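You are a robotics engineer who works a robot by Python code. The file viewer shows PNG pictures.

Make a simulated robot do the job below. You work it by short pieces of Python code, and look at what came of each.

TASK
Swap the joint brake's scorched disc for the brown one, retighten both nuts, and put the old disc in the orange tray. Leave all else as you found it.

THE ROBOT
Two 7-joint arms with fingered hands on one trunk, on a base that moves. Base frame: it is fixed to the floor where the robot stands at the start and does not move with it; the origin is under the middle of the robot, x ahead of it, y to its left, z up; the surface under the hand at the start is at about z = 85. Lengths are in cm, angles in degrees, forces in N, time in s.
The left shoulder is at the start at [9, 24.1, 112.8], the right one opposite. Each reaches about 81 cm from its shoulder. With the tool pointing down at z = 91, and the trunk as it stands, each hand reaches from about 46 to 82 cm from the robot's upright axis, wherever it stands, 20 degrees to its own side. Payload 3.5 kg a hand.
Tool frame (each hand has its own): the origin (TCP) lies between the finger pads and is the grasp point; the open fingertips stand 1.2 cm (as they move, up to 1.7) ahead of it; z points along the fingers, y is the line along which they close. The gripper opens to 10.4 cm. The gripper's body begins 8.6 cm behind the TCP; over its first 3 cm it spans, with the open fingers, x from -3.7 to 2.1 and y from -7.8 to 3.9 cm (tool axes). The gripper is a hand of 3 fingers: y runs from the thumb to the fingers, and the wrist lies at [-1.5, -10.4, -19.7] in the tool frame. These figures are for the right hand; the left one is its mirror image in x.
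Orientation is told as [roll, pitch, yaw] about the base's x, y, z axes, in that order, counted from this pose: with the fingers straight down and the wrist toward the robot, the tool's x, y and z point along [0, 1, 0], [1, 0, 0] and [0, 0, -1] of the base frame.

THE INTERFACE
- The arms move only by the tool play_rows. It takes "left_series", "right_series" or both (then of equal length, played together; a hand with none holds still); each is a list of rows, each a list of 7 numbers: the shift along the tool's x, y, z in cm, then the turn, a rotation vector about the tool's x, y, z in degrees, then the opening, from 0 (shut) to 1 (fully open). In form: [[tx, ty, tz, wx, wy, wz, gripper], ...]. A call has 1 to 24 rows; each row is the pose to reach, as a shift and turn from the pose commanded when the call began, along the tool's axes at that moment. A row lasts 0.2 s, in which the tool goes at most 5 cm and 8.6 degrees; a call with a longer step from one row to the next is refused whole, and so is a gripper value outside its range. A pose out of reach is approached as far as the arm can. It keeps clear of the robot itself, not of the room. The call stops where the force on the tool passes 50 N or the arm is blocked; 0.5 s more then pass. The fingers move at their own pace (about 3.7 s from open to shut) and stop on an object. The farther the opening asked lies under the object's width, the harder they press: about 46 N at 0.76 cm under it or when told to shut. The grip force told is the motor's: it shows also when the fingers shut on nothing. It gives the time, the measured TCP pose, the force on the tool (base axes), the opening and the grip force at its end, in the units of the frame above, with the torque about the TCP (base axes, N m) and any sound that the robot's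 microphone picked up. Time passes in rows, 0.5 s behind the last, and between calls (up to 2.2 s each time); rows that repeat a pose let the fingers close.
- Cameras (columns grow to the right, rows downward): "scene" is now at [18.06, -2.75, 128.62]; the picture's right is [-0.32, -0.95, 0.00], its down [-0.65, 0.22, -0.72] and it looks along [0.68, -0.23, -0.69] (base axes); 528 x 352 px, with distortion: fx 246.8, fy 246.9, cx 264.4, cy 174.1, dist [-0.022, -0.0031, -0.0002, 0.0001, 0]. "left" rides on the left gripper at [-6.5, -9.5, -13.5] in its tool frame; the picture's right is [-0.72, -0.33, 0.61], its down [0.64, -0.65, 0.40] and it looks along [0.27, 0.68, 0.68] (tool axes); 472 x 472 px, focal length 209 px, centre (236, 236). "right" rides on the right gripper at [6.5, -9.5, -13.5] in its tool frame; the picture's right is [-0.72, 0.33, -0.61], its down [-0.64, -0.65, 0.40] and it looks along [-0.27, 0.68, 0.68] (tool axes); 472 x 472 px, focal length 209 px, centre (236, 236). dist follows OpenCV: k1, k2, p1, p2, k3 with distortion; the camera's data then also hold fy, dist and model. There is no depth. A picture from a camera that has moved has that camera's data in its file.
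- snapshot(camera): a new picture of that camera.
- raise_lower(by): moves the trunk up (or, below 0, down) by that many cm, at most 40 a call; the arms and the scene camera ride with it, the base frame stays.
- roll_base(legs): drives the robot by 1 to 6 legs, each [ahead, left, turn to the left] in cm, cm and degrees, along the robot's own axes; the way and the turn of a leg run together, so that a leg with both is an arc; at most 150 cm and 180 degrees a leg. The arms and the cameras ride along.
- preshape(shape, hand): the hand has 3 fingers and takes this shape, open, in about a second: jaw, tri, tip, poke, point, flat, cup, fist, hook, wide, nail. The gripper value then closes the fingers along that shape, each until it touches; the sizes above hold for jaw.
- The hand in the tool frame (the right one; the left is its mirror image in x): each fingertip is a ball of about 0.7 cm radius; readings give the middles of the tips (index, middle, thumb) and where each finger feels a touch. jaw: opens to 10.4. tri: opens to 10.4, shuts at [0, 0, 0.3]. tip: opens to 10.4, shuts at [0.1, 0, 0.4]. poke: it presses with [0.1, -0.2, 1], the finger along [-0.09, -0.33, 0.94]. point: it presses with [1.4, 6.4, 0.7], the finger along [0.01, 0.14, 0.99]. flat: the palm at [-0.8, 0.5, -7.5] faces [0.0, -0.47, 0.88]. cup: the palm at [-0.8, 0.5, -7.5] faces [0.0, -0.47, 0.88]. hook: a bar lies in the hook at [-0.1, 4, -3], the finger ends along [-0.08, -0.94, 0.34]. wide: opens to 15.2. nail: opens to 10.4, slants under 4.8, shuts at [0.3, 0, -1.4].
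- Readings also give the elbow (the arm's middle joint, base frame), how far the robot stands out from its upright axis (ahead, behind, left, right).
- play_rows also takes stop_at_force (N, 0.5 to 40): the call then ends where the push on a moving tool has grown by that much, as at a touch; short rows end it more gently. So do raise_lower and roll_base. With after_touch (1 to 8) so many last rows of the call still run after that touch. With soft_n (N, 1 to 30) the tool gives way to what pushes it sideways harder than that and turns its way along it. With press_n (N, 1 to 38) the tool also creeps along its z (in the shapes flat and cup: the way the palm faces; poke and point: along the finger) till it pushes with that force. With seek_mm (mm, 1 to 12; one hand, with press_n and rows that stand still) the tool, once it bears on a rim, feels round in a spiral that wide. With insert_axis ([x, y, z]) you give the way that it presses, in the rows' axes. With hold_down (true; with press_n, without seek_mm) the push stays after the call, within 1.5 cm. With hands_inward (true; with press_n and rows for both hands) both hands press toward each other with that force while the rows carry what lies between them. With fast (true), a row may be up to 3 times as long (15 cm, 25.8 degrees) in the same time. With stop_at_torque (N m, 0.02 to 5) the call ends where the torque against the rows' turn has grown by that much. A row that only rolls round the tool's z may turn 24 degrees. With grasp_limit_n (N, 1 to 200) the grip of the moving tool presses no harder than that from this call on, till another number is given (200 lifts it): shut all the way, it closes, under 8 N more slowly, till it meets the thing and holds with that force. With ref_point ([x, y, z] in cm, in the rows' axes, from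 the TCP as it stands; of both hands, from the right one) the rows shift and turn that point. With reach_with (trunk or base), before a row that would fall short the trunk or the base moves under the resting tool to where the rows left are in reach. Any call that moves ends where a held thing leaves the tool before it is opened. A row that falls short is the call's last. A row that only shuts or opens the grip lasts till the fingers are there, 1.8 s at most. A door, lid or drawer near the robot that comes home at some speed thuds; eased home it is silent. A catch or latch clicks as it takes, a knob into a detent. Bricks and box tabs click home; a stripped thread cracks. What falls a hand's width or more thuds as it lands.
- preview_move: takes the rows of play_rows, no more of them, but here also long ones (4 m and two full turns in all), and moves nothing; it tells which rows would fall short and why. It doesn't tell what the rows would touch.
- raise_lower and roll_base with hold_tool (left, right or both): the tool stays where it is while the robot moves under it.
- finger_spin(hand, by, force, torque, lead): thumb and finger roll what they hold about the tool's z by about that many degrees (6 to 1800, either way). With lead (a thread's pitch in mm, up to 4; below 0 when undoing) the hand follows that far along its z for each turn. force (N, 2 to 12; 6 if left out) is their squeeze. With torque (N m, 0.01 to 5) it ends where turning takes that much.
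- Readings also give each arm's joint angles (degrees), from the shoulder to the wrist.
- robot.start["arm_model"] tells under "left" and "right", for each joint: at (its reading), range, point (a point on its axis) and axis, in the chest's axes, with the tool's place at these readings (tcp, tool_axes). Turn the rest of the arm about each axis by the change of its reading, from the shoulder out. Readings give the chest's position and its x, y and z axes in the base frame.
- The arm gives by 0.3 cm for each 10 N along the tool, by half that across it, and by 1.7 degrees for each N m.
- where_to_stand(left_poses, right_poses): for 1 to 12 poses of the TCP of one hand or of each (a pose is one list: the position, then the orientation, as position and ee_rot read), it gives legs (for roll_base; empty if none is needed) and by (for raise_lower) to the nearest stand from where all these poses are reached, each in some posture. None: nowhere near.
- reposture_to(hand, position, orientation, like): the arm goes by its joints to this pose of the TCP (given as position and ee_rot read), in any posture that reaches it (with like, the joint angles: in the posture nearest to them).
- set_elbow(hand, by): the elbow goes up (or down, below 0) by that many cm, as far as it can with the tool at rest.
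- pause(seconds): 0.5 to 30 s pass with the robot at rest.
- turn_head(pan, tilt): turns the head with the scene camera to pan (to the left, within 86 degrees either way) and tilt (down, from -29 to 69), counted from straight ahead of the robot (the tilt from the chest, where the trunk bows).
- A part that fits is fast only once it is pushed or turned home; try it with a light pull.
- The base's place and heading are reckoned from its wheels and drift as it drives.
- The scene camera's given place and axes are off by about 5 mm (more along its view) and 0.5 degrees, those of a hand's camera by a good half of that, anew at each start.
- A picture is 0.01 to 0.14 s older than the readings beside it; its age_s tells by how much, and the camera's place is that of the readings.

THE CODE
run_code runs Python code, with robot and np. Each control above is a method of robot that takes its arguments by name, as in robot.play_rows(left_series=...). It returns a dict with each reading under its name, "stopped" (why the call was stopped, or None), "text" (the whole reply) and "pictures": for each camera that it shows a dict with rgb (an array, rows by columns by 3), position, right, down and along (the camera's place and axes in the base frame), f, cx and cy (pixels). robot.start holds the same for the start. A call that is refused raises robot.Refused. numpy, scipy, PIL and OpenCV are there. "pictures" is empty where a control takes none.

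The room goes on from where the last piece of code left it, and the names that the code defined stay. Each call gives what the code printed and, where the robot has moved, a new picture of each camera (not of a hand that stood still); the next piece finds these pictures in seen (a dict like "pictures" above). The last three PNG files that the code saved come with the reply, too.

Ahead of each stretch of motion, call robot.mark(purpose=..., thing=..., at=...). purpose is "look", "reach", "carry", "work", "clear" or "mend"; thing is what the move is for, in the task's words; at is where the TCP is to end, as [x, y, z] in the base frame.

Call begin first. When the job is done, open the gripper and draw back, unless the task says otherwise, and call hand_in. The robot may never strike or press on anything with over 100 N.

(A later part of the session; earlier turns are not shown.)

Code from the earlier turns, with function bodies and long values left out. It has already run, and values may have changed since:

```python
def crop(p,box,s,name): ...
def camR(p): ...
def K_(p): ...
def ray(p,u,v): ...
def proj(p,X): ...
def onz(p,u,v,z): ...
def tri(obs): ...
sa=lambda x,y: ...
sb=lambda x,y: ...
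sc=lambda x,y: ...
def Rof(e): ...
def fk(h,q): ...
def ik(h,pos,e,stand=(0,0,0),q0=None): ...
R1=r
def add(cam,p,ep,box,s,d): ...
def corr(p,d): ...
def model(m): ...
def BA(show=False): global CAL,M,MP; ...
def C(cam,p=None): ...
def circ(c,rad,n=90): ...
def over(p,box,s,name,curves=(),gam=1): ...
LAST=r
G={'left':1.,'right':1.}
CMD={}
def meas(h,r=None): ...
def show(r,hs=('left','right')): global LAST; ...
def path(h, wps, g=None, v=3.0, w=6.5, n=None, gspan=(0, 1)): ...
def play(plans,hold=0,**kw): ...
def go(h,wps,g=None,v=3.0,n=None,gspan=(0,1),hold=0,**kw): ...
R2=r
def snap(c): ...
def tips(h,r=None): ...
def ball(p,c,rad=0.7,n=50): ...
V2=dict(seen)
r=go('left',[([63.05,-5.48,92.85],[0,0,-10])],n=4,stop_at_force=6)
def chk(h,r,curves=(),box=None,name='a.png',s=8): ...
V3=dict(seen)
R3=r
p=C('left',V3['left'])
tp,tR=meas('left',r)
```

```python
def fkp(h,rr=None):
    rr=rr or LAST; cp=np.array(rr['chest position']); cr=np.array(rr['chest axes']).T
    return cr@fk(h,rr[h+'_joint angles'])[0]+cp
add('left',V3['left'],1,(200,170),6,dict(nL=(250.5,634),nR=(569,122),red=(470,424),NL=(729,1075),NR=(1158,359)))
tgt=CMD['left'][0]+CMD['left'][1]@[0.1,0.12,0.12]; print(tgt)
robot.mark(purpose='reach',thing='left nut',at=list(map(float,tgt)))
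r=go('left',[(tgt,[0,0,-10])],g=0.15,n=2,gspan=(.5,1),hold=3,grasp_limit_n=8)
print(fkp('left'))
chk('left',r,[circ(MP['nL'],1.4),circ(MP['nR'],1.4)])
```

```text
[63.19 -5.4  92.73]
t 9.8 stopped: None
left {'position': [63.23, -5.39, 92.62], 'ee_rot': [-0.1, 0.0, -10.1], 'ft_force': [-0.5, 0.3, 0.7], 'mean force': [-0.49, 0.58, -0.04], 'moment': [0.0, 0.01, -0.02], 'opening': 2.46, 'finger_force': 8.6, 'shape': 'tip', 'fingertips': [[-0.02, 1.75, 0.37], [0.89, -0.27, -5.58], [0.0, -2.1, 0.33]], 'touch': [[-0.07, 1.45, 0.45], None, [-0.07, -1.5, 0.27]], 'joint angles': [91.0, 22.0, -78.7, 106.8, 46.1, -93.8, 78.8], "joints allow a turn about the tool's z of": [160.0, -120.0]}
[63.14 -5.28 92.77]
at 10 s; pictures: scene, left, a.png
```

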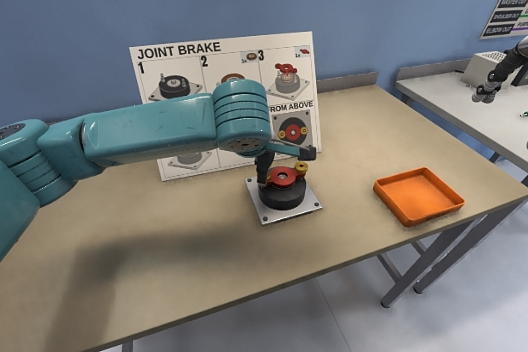

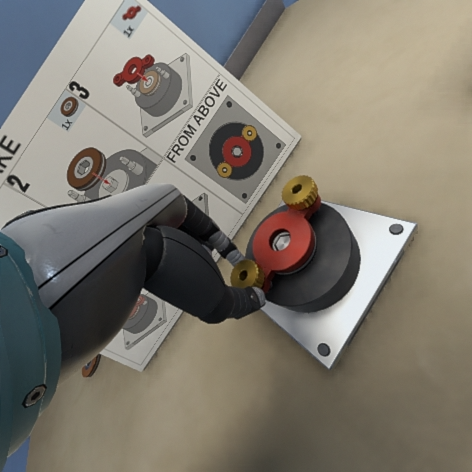

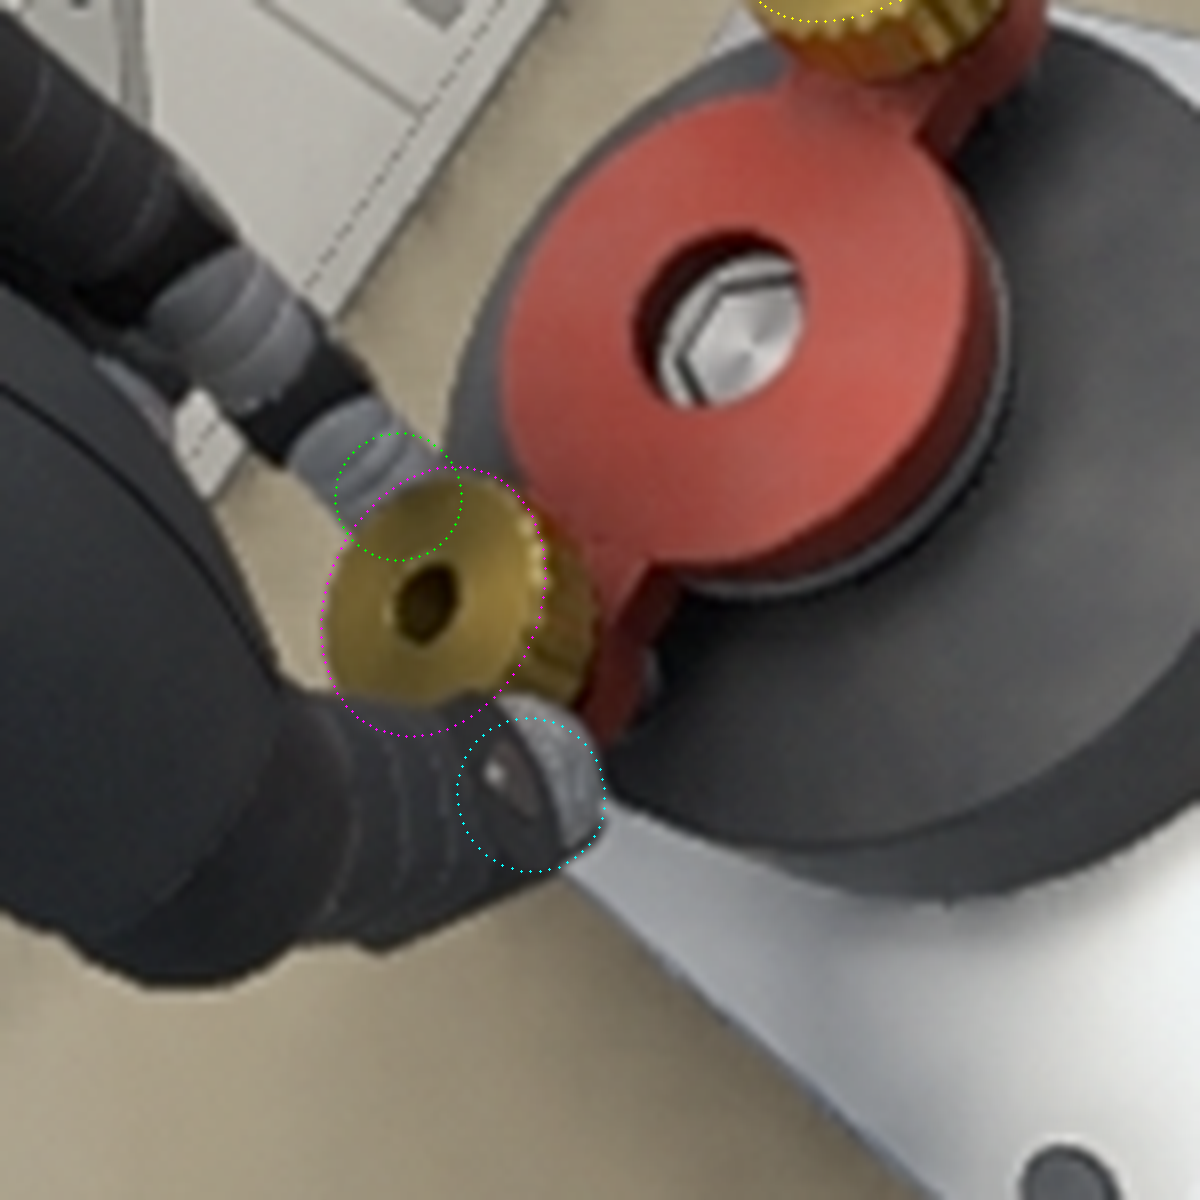

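```python
V4=dict(seen); R4=r; NUTL_SEAT=tgt.copy()
robot.mark(purpose='work',thing='left nut',at=[63.19,-5.4,93.6])
r=robot.finger_spin(hand='left',by=-360,force=8,lead=-1.25); print(r['text']); LAST=r
print(fkp('left'))
chk('left',r,[circ(MP['nL'],1.4),circ(MP['nR'],1.4)])
```

```text
time: 39.4
left_position: [63.03, -5.55, 92.89]
left_ee_rot: [0.3, 0.2, -9.8]
left_ft_force: [-0.1, 0.2, -0.5]
left_mean force: [-0.33, -0.03, -0.25]
left_moment: [0.0, -0.01, -0.02]
left_opening: 3.36
left_finger_force: 0.0
left_shape: tip
left_fingertips: [[0.08, 2.49, 0.3], [0.92, -0.45, -4.74], [0.03, -2.55, 0.33]]
left_joint angles: [114.2, 20.8, -104.6, 106.7, 61.0, -76.3, 92.6]
left_elbow: [52.04, 24.88, 118.75]
right_position: [52.21, -36.89, 111.23]
right_ee_rot: [0.0, 0.0, -10.2]
right_ft_force: [-0.4, 0.1, 0.0]
right_mean force: [0.0, -0.16, -0.03]
right_moment: [0.0, 0.0, 0.01]
right_opening: 10.35
right_finger_force: 0.1
right_shape: jaw
right_fingertips: [[0.64, 5.81, 0.21], [-1.09, 5.93, 0.41], [0.01, -5.8, 0.24]]
right_joint angles: [87.7, 50.9, -31.1, 117.0, 68.7, -115.4, 45.3]
right_elbow: [29.5, -50.96, 110.43]
trunk travel left (down, up): [-22.4, 53.0]
robot x, y, heading: [9.04, 0.15, -10.2]
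stands out: [58.9, 24.0, 38.3, 54.3]
chest position: [16.17, -1.29, 113.07]
chest axes: [[0.965, -0.1742, -0.1962], [0.1776, 0.9841, 0.0], [0.1931, -0.0349, 0.9806]]
head pan, tilt: [4.9, 44.0]
fingers rolled: -360.0
strokes: 4
[63.1  -5.59 92.98]
at 39 s; pictures: scene, left, a.png
```

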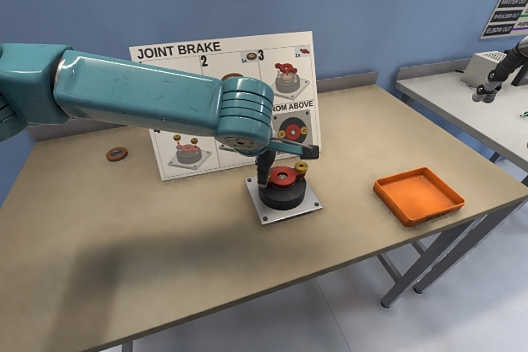

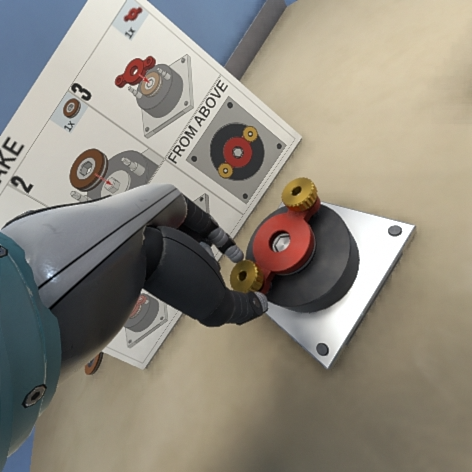

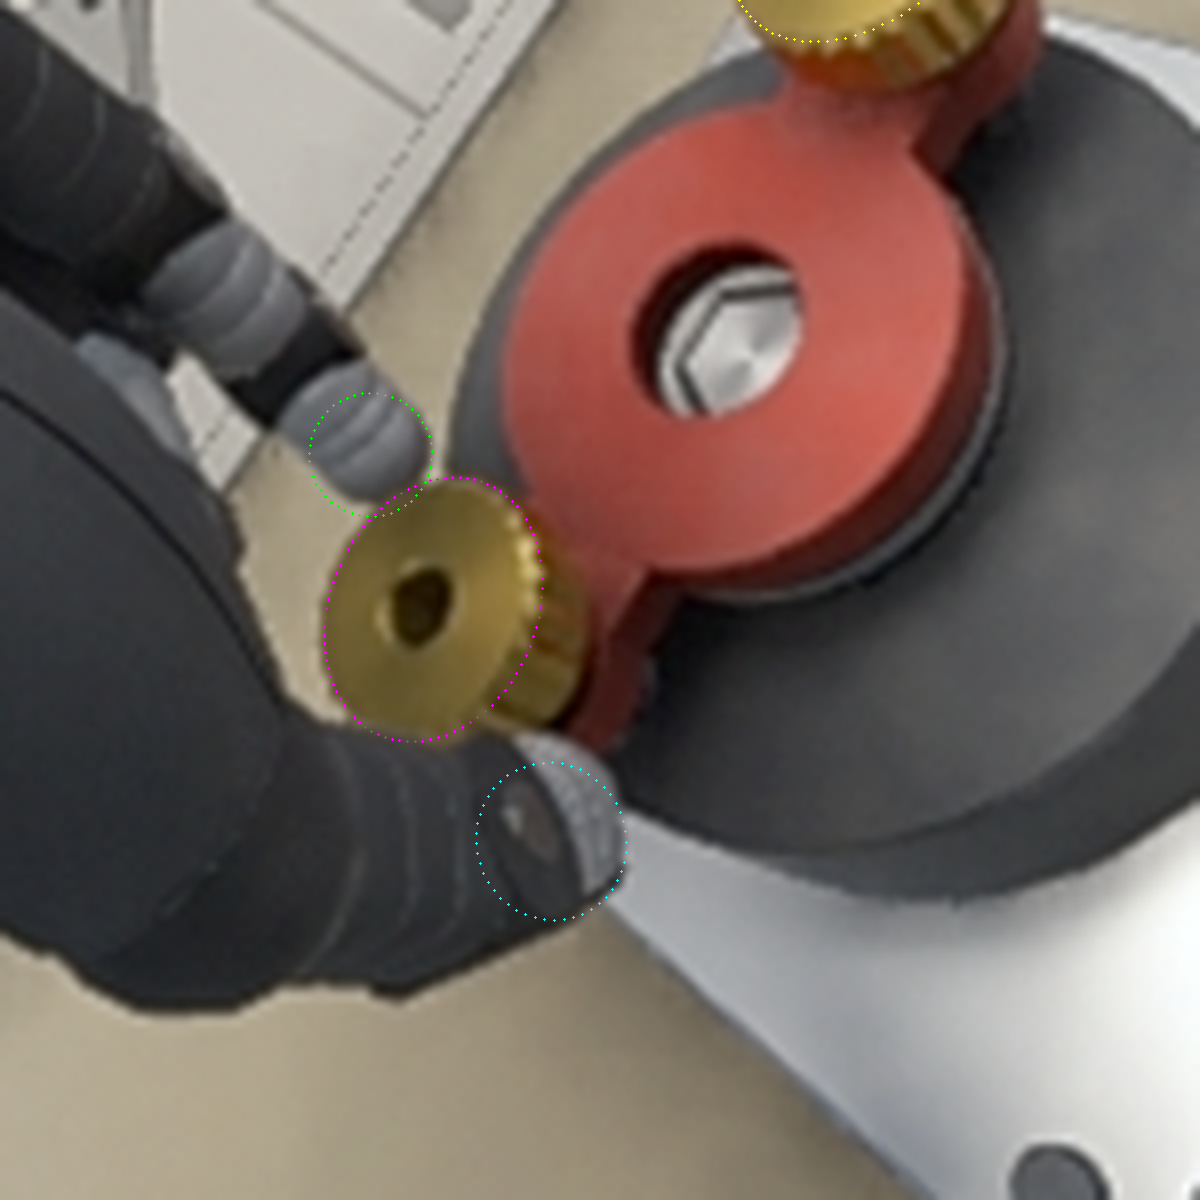

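```python
V5=dict(seen)
robot.mark(purpose='work',thing='left nut',at=[63.15,-5.45,93.6])
r=robot.finger_spin(hand='left',by=-1440,force=8,lead=-1.25); show(r,['left'])
print(fkp('left'),r['chest position'])
chk('left',r,[circ(MP['nL'],1.4),circ(MP['nR'],1.4)])
```

```text
t 108.6 stopped: None
left {'position': [63.02, -5.35, 93.37], 'ee_rot': [0.8, 0.3, 90.8], 'ft_force': [0.2, 0.3, -0.1], 'mean force': [0.23, 0.14, -0.19], 'moment': [0.01, 0.01, 0.01], 'opening': 3.21, 'finger_force': 0.3, 'shape': 'tip', 'fingertips': [[-0.05, 2.4, 0.41], [0.92, -0.45, -4.74], [0.03, -2.55, 0.33]], 'joint angles': [111.1, -10.2, -108.2, 51.6, 97.4, -115.2, 157.5]}
fingers rolled : -1000.0
strokes : 7
[63.07 -5.5  93.46] [16.17, -1.29, 113.07]
at 109 s; pictures: scene, left, a.png
```

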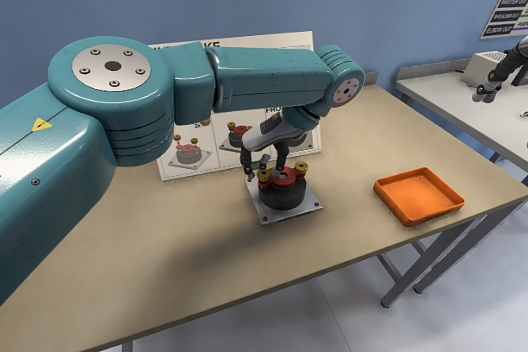

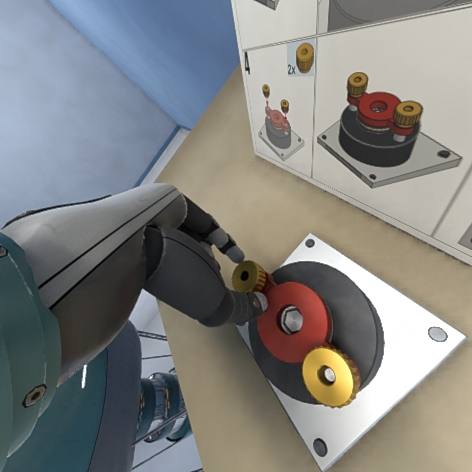

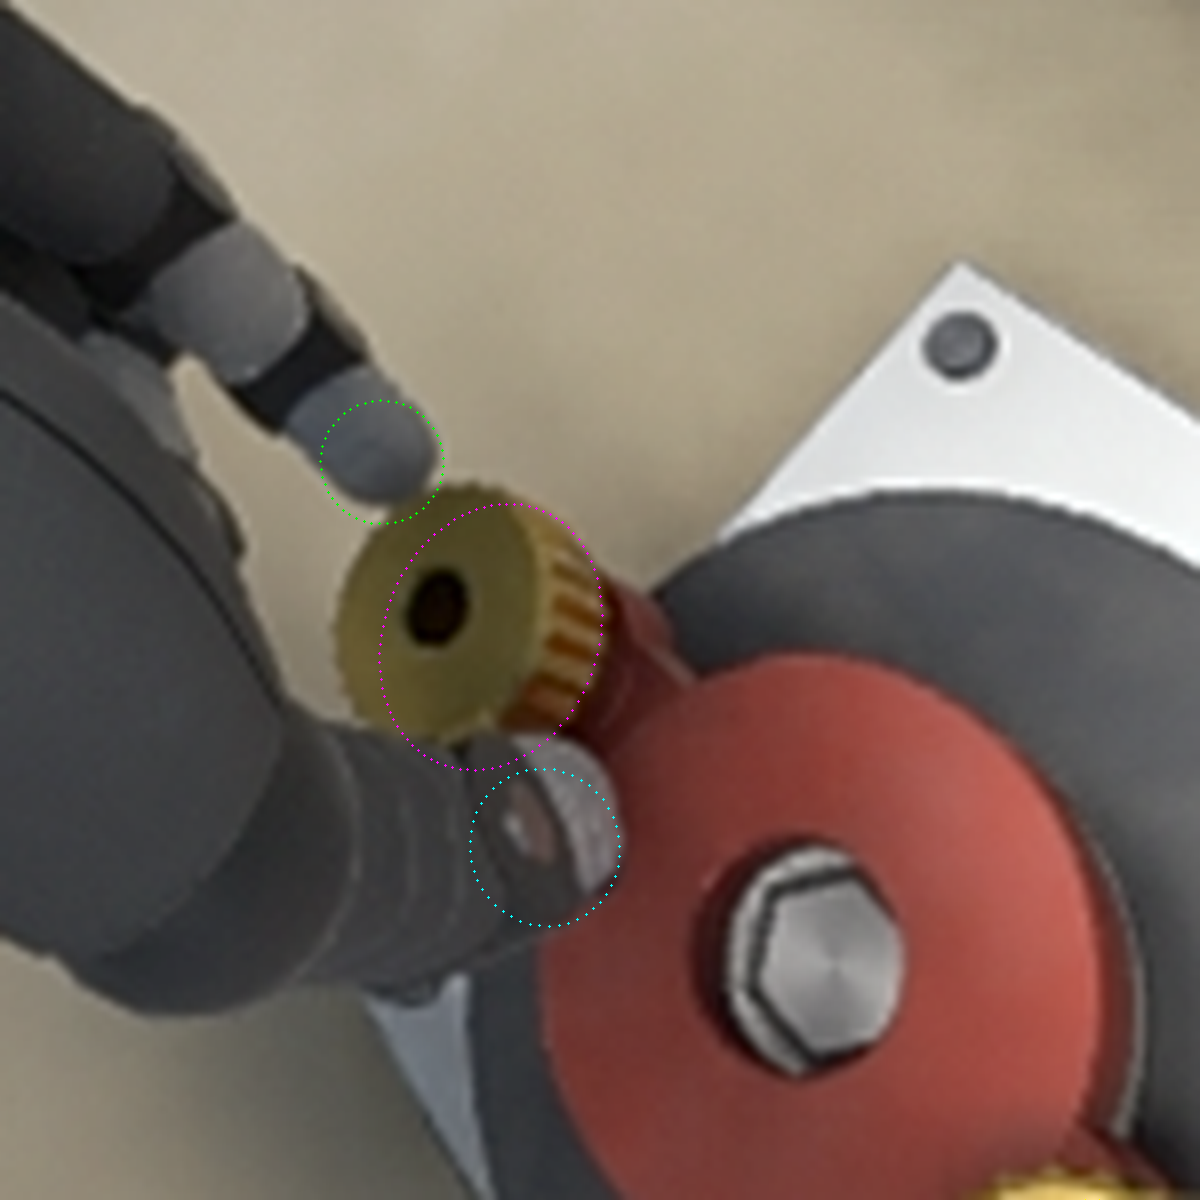

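```python
V6=dict(seen); R6=r
print(r['text'][-400:])
crop(V6['left'],(220,225,472,472),5,'a.png')
p=C('scene'); over(p,(240,145,330,230),12,'b.png',[circ(MP['nL'],1.4),circ(MP['nL']+[0,0,.5],1.4),circ(MP['nR'],1.4)],gam=.8)
crop(V6['left'],(240,30,472,200),6,'c.png')
```

```text
es: [87.7, 50.9, -31.0, 117.0, 68.7, -115.4, 45.3]
right_elbow: [29.5, -50.96, 110.43]
trunk travel left (down, up): [-22.4, 53.0]
robot x, y, heading: [9.04, 0.15, -10.2]
stands out: [64.5, 24.0, 30.2, 54.3]
chest position: [16.17, -1.29, 113.07]
chest axes: [[0.965, -0.1742, -0.1963], [0.1776, 0.9841, 0.0], [0.1932, -0.0349, 0.9805]]
head pan, tilt: [4.9, 44.0]
fingers rolled: -1000.0
strokes: 7
at 109 s; pictures: a.png, b.png, c.png
```

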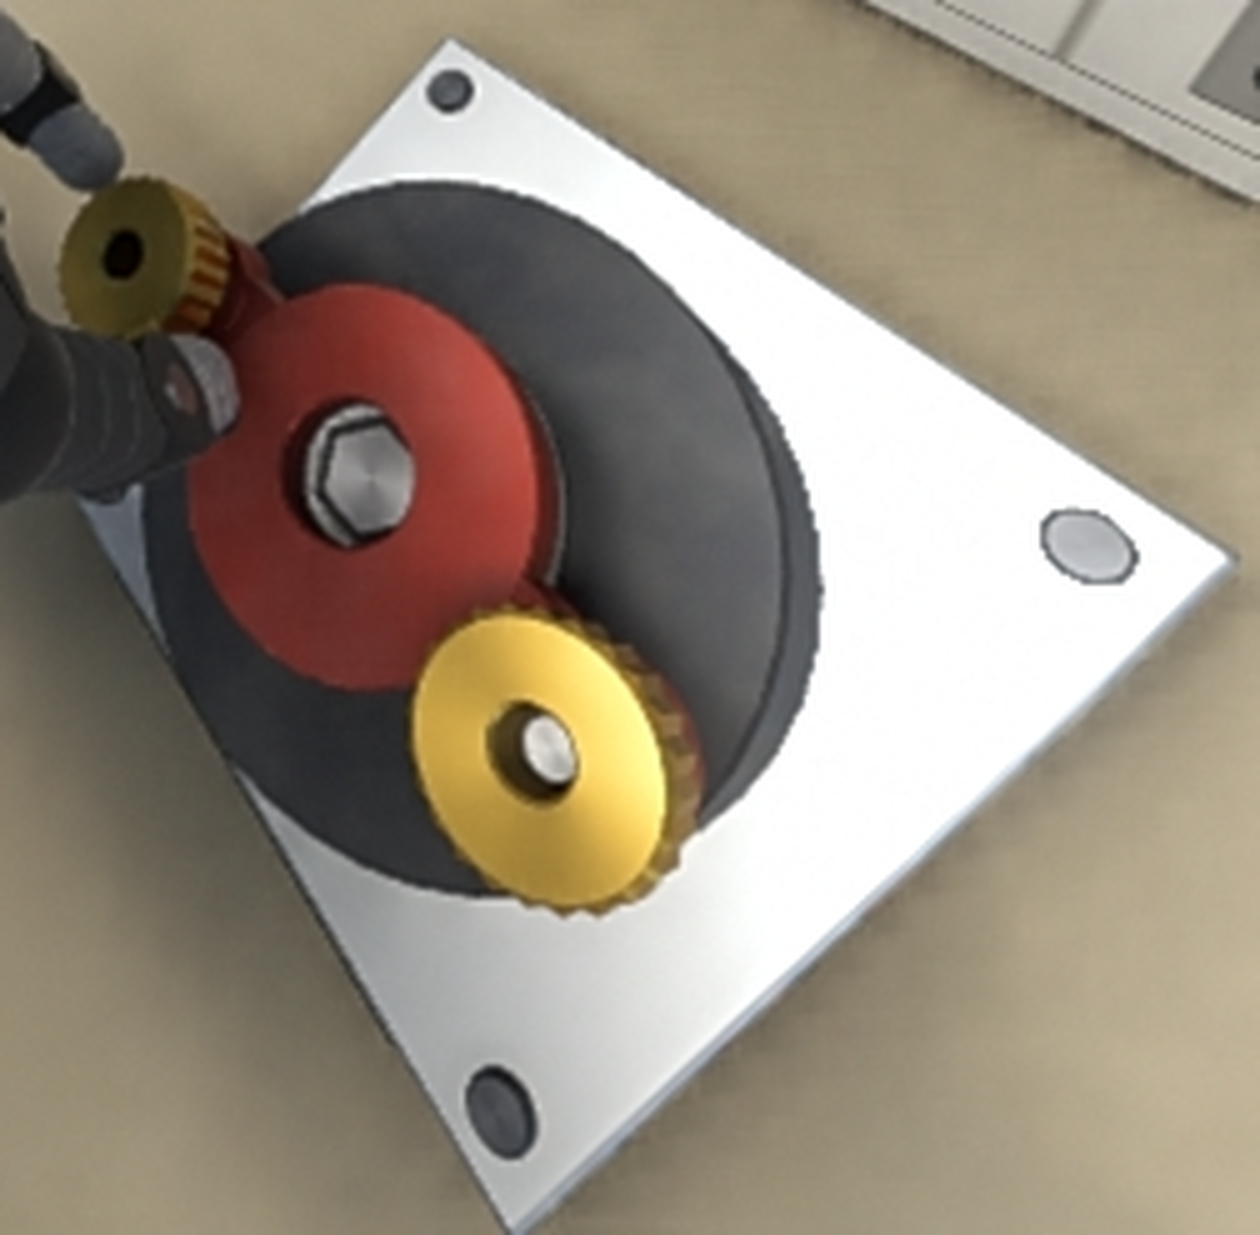

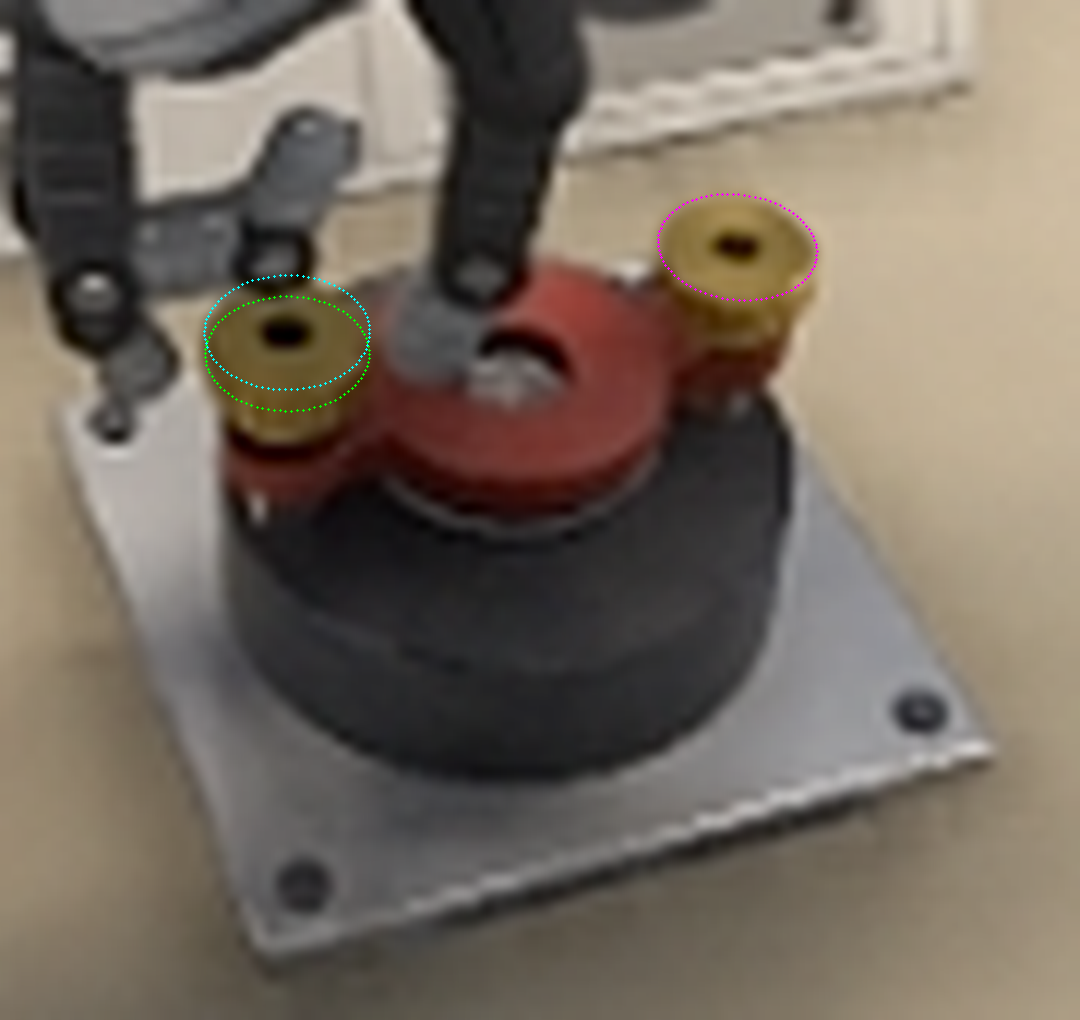

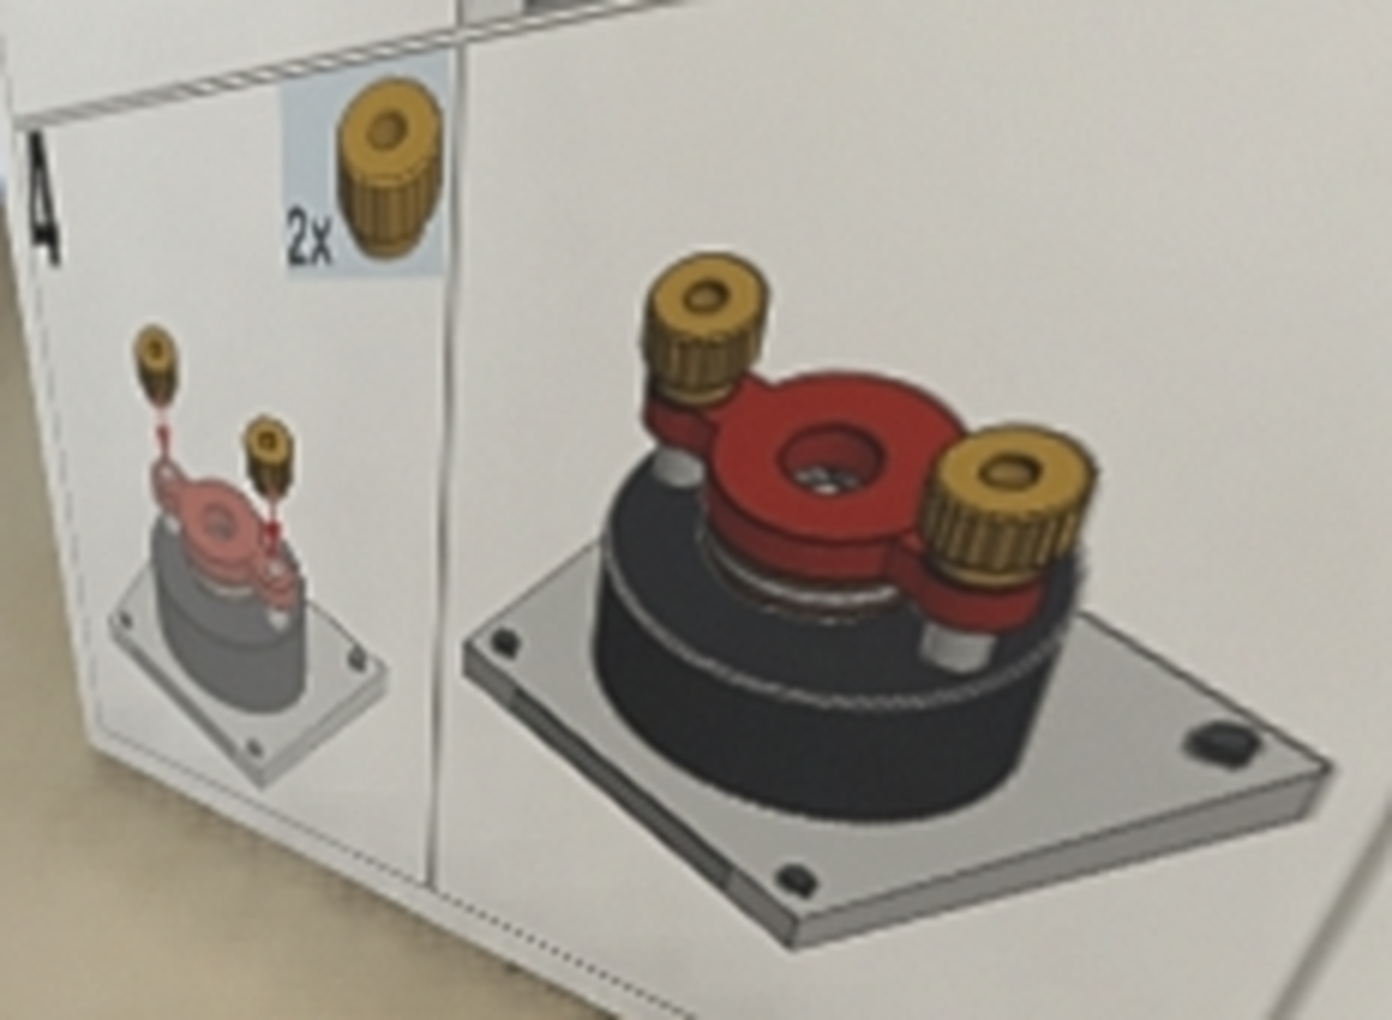

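```python
add('left',V6['left'],1,(220,225),5,dict(nR=(533,752),red=(349,473),FL=(450,91),FR=(1089,546),NR=(501,1112)))
robot.mark(purpose='work',thing='left nut',at=[63.1,-5.45,93.9])
r=robot.finger_spin(hand='left',by=-1440,force=8,lead=-1.25); show(r,['left'])
print(fkp('left'),r['chest position'])
chk('left',r,[circ(MP['nL'],1.4),circ(MP['nR'],1.4)])
```

```text
t 123.9 stopped: it has come off its thread and is still held
left {'position': [63.29, -5.35, 94.0], 'ee_rot': [0.8, 0.6, 90.8], 'ft_force': [-0.1, -0.5, 0.0], 'moment': [-0.01, 0.04, -0.03], 'opening': 2.27, 'finger_force': 7.8, 'shape': 'tip', 'fingertips': [[-0.02, 1.73, 0.41], [0.85, -0.32, -5.8], [0.01, -2.13, 0.2]], 'touch': [[0.03, 1.33, 0.35], None, [-0.07, -1.54, 0.26]], 'joint angles': [111.8, -10.6, -108.7, 50.1, 98.0, -115.4, 156.1]}
fingers rolled : -180.0
strokes : 2
[63.4  -5.46 94.02] [16.18, -1.29, 113.05]
at 124 s; pictures: scene, left, a.png
```

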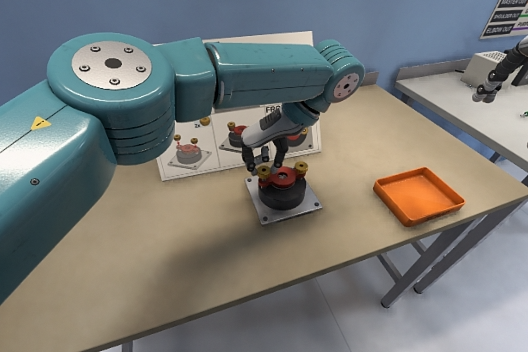

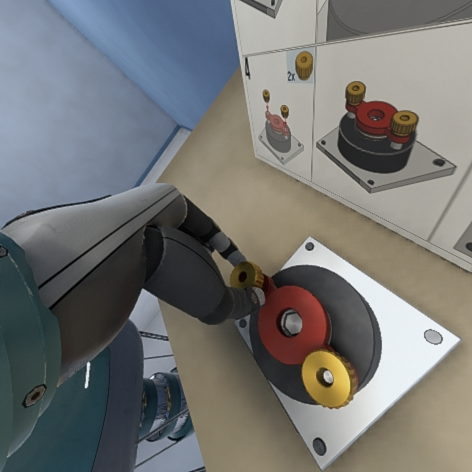

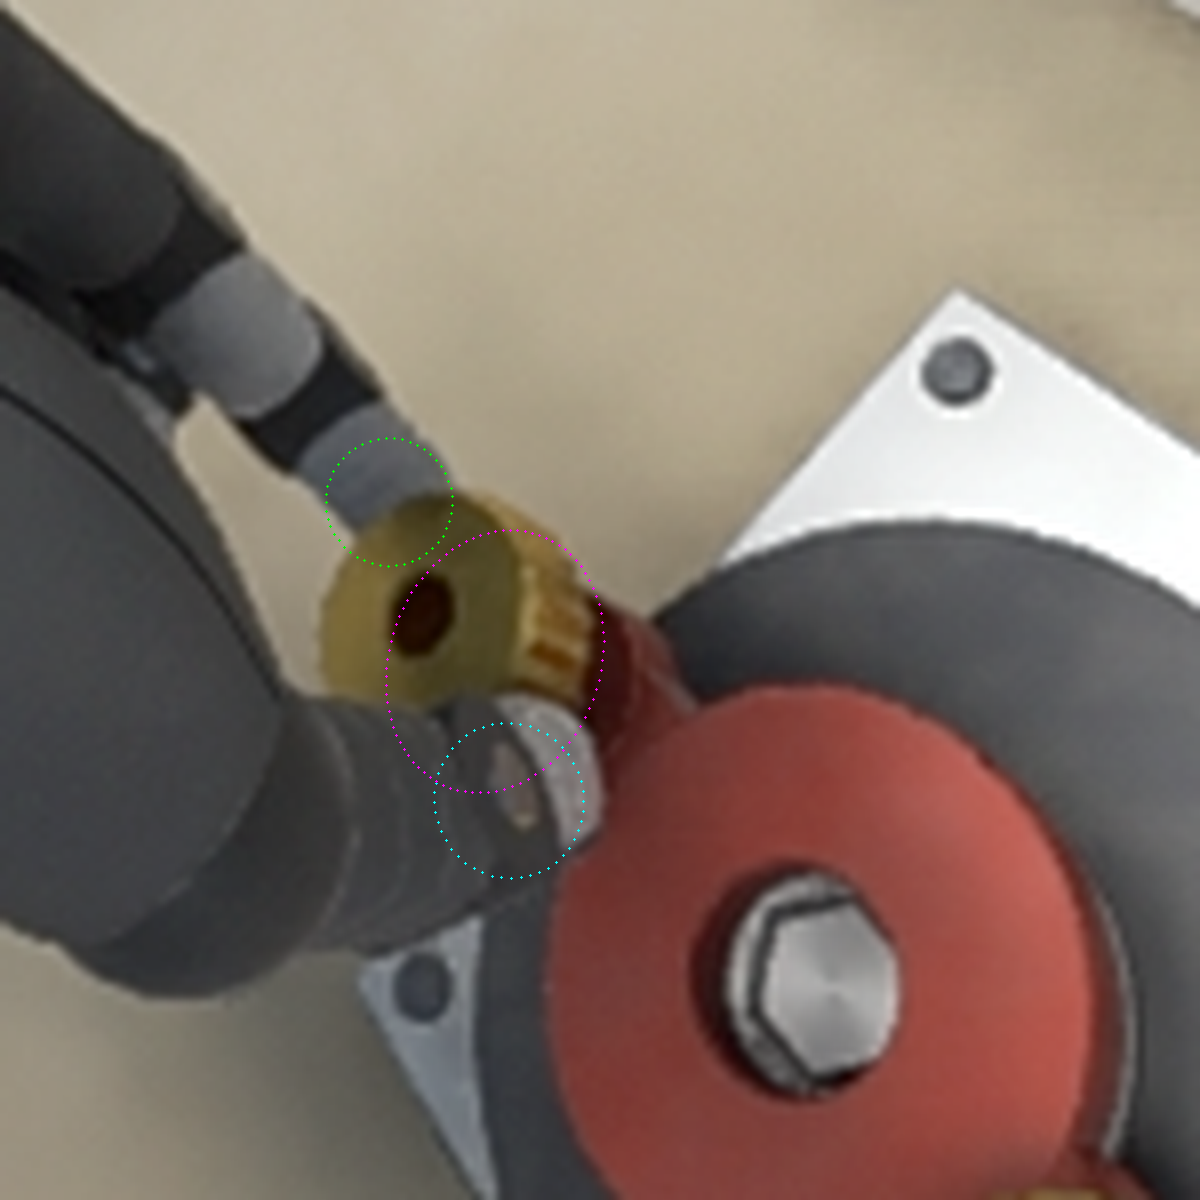

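```python
V7=dict(seen); R7=r
CMD['left']=(np.array([63.33,-5.39,94.0]),meas('left')[1]); G['left']=0.15
robot.mark(purpose='carry',thing='left nut',at=[60,8,86.7])
r=go('left',[([63.33,-5.39,96.5],[0.8,0.6,90.8]),([61,5,95],[0,0,30]),([60,8,88.0],[0,0,10])],g=0.15,grasp_limit_n=8)
print(fkp('left'))
chk('left',r)
```

```text
t 127.6 stopped: None
left {'position': [60.0, 8.04, 87.84], 'ee_rot': [0.1, -0.2, 10.0], 'ft_force': [-1.0, 0.0, -0.7], 'moment': [-0.04, 0.04, 0.0], 'opening': 2.41, 'finger_force': 8.1, 'shape': 'tip', 'fingertips': [[-0.02, 1.73, 0.41], [0.85, -0.32, -5.8], [-0.12, -1.98, 0.22]], 'touch': [[-0.02, 1.34, 0.39], None, [-0.07, -1.57, 0.31]], 'joint angles': [119.2, 35.7, -121.1, 126.8, 54.1, -80.3, 118.4], "joints allow a turn about the tool's z of": [70.0, -80.0]}
[60.05  8.04 87.9 ]
at 128 s; pictures: scene, left, a.png
```

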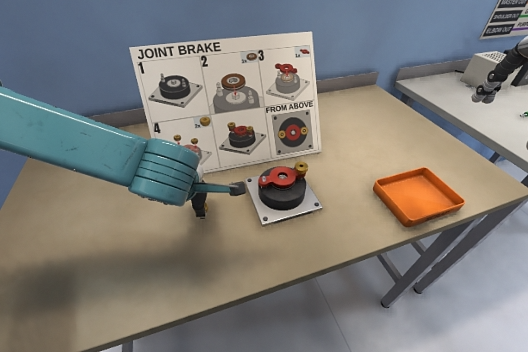

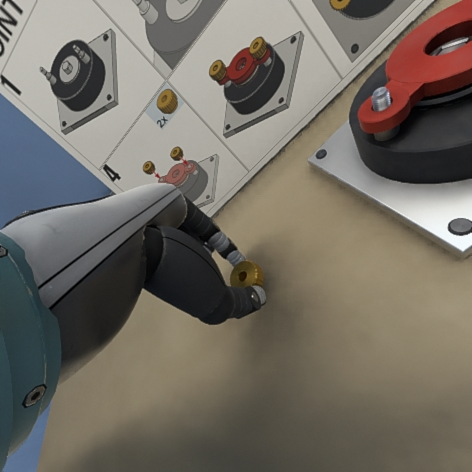

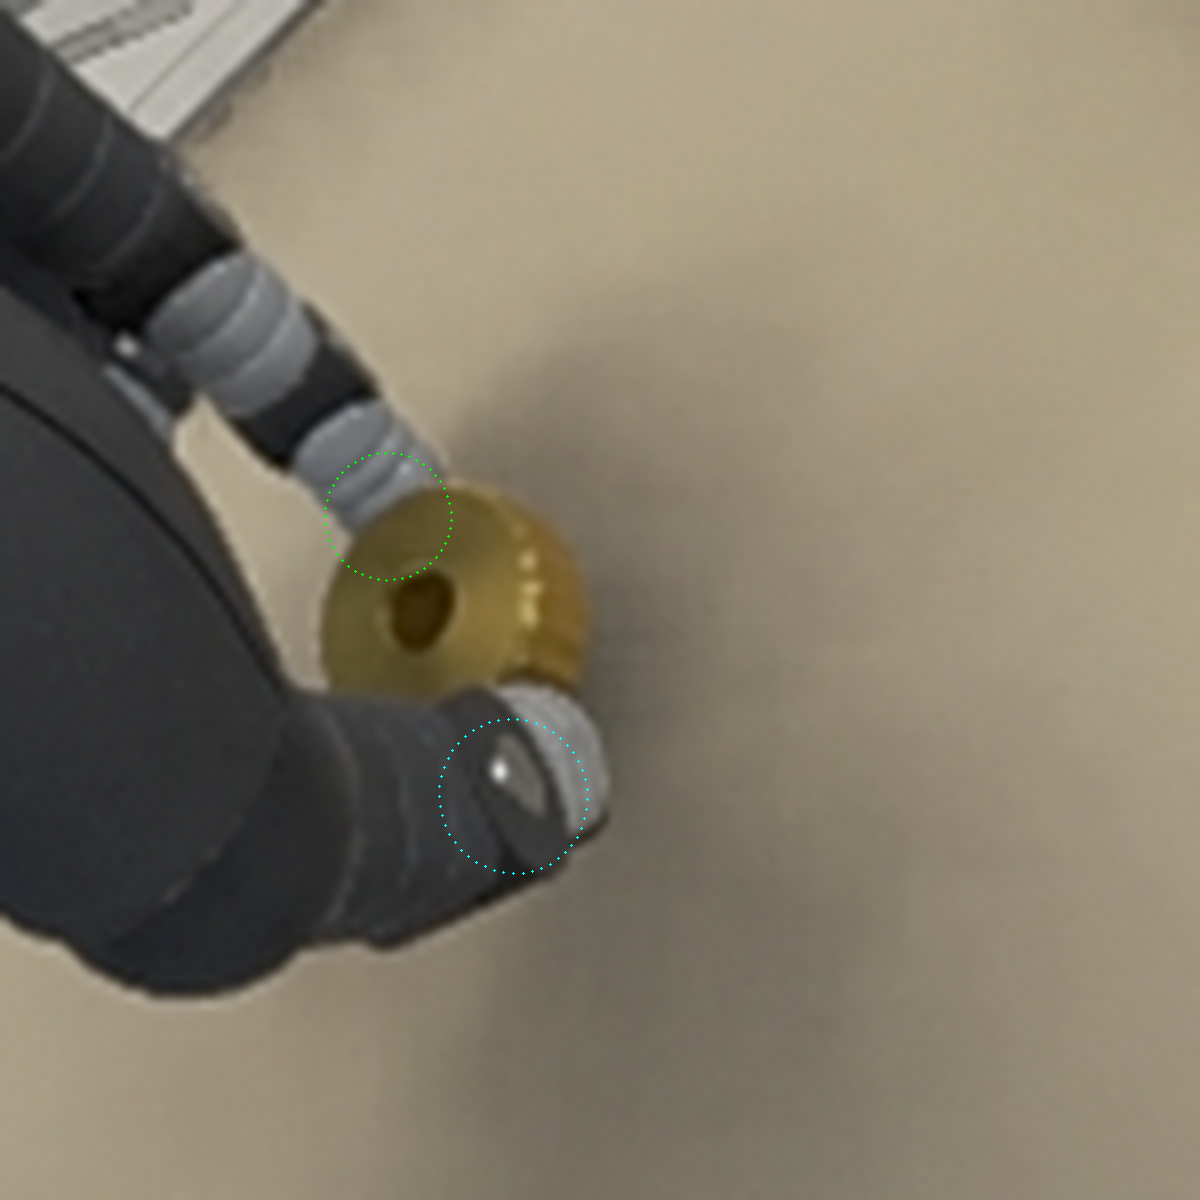

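```python
V8=dict(seen); R8=r
crop(V8['left'],(300,0,472,260),5,'b.png')
r=go('left',[([60,8,86.2],[0,0,10])],n=7,stop_at_force=2.5)
print(fkp('left'))
chk('left',r)
```

```text
t 129.7 stopped: stopped in row 7 (left hand): the force on the tool changed by as much as was asked; the commanded pose now lies on the row's line, as far along as the tool got
left {'position': [60.07, 8.13, 86.37], 'ee_rot': [0.1, -0.1, 10.2], 'ft_force': [1.3, -0.4, 1.6], 'moment': [-0.03, 0.01, -0.01], 'opening': 2.42, 'finger_force': 8.2, 'shape': 'tip', 'fingertips': [[-0.02, 1.73, 0.41], [0.85, -0.32, -5.8], [0.04, -2.15, 0.27]], 'touch': [[0.0, 1.28, 0.45], None, [-0.09, -1.49, 0.25]], 'joint angles': [117.7, 35.1, -122.7, 125.9, 52.0, -79.3, 119.7], "joints allow a turn about the tool's z of": [70.0, -80.0]}
stopped in row 7 (left hand) : the force on the tool changed by as much as was asked; the commanded pose now lies on the row's line, as far along as the tool got
[60.17  8.15 86.47]
at 130 s; pictures: scene, left, b.png, a.png
```

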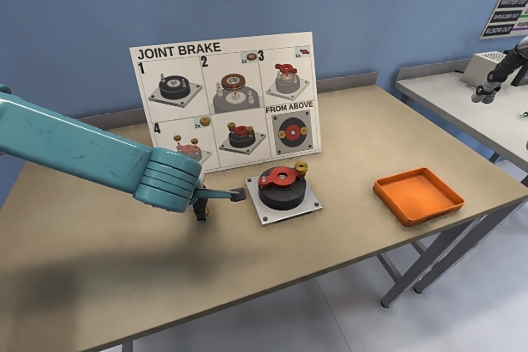

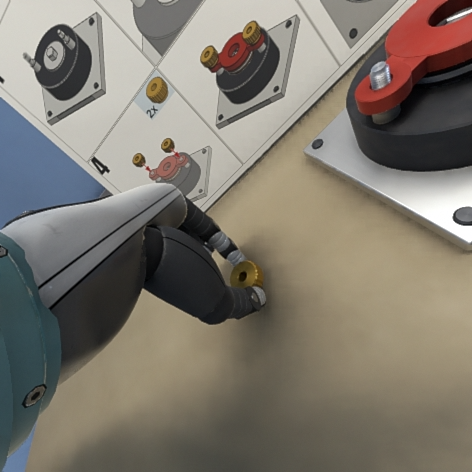

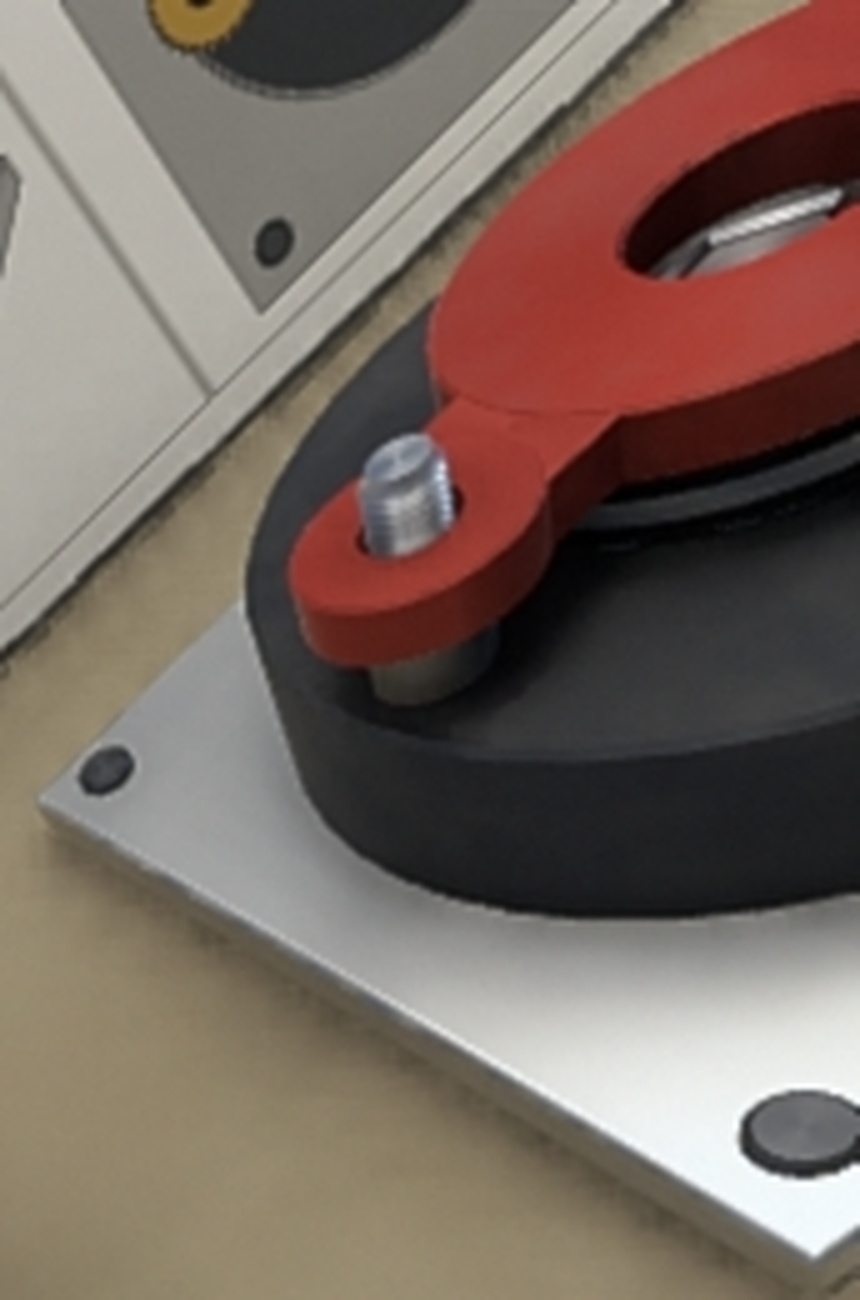

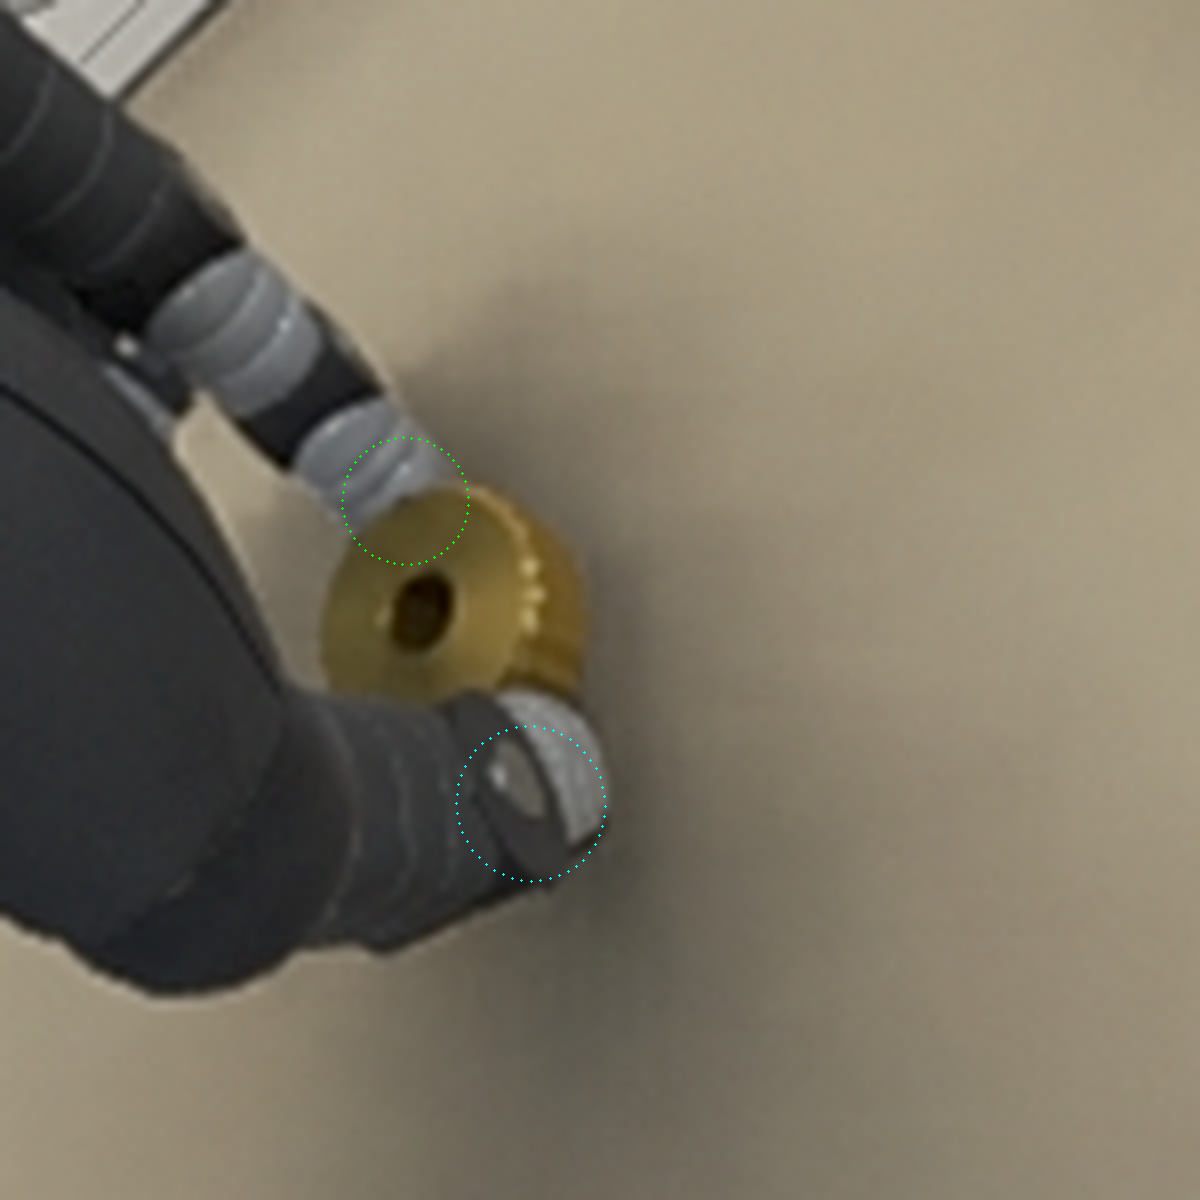

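```python
V9=dict(seen); R9=r; NUTL_TABLE=np.array([60.08,8.1,86.42]); CMD['left']=(NUTL_TABLE.copy(),Rof([0,0,10]))
add('left',V8['left'],1,(300,0),5,dict(FL=(106,768),NL=(805,1129)))
robot.mark(purpose='clear',thing='left nut',at=[60.08,8.1,90.5])
rows=[[0,0,0,0,0,0,.42],[0,0,-.7,0,0,0,.42],[0,0,-2.2,0,0,0,.42],[0,0,-4.1,0,0,0,.42]]
r=play({'left':(rows,(NUTL_TABLE+[0,0,4.1],Rof([0,0,10])),.42)})
V10={'left':snap('left')}; R10=r
robot.mark(purpose='reach',thing='right nut',at=[65.2,-13.65,92.75])
r=robot.preshape(shape='tip',hand='right'); LAST=r
CMD['right']=meas('right')
r=play({'left':path('left',[([64,27,94],[0,0,3]),([81.5,33,92],[0,0,0])],g=.7,n=18),
        'right':path('right',[([65.2,-13.62,96.0],[0,0,10])],g=.42,n=18,gspan=(0,.7))})
print(fkp('right'),fkp('left'))
chk('right',r,[circ(MP['nL'],1.4),circ(MP['nR'],1.4)],box=(60,170,280,390),s=6)
```

```text
t 132.1 stopped: None
left {'position': [59.86, 8.04, 90.54], 'ee_rot': [0.1, -0.1, 10.2], 'ft_force': [-0.8, 0.3, 0.2], 'moment': [-0.02, -0.02, 0.01], 'opening': 4.3, 'finger_force': 0.1, 'shape': 'tip', 'fingertips': [[-0.02, 2.93, 0.42], [0.97, -0.42, -4.79], [0.04, -2.99, 0.35]], 'joint angles': [122.5, 37.0, -118.9, 127.9, 58.4, -81.5, 116.1], "joints allow a turn about the tool's z of": [70.0, -80.0]}
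t 137.1 stopped: None
left {'position': [81.39, 32.89, 92.19], 'ee_rot': [0.0, -0.2, 0.1], 'ft_force': [-0.8, 0.3, -0.4], 'moment': [0.01, 0.02, -0.04], 'opening': 7.41, 'finger_force': 0.0, 'shape': 'tip', 'fingertips': [[0.01, 4.29, 0.39], [0.97, -0.42, -4.79], [-0.02, -4.43, 0.28]], 'joint angles': [118.5, 56.4, -120.5, 72.6, 84.8, -44.6, 32.4], "joints allow a turn about the tool's z of": [50.0, -90.0]}
right {'position': [65.16, -13.55, 96.02], 'ee_rot': [-0.1, 0.3, 9.8], 'ft_force': [0.4, -0.1, 0.2], 'moment': [0.04, 0.01, 0.0], 'opening': 4.27, 'finger_force': 0.0, 'shape': 'tip', 'fingertips': [[0.04, 2.76, 0.39], [-0.9, -0.37, -4.7], [-0.04, -2.96, 0.29]], 'joint angles': [87.7, 21.6, -66.7, 97.9, 51.2, -85.3, 47.9], "joints allow a turn about the tool's z of": [120.0, -110.0]}
[ 65.22 -13.58  96.07] [81.41 32.96 92.08]
at 137 s; pictures: scene, right, left, a.png
```

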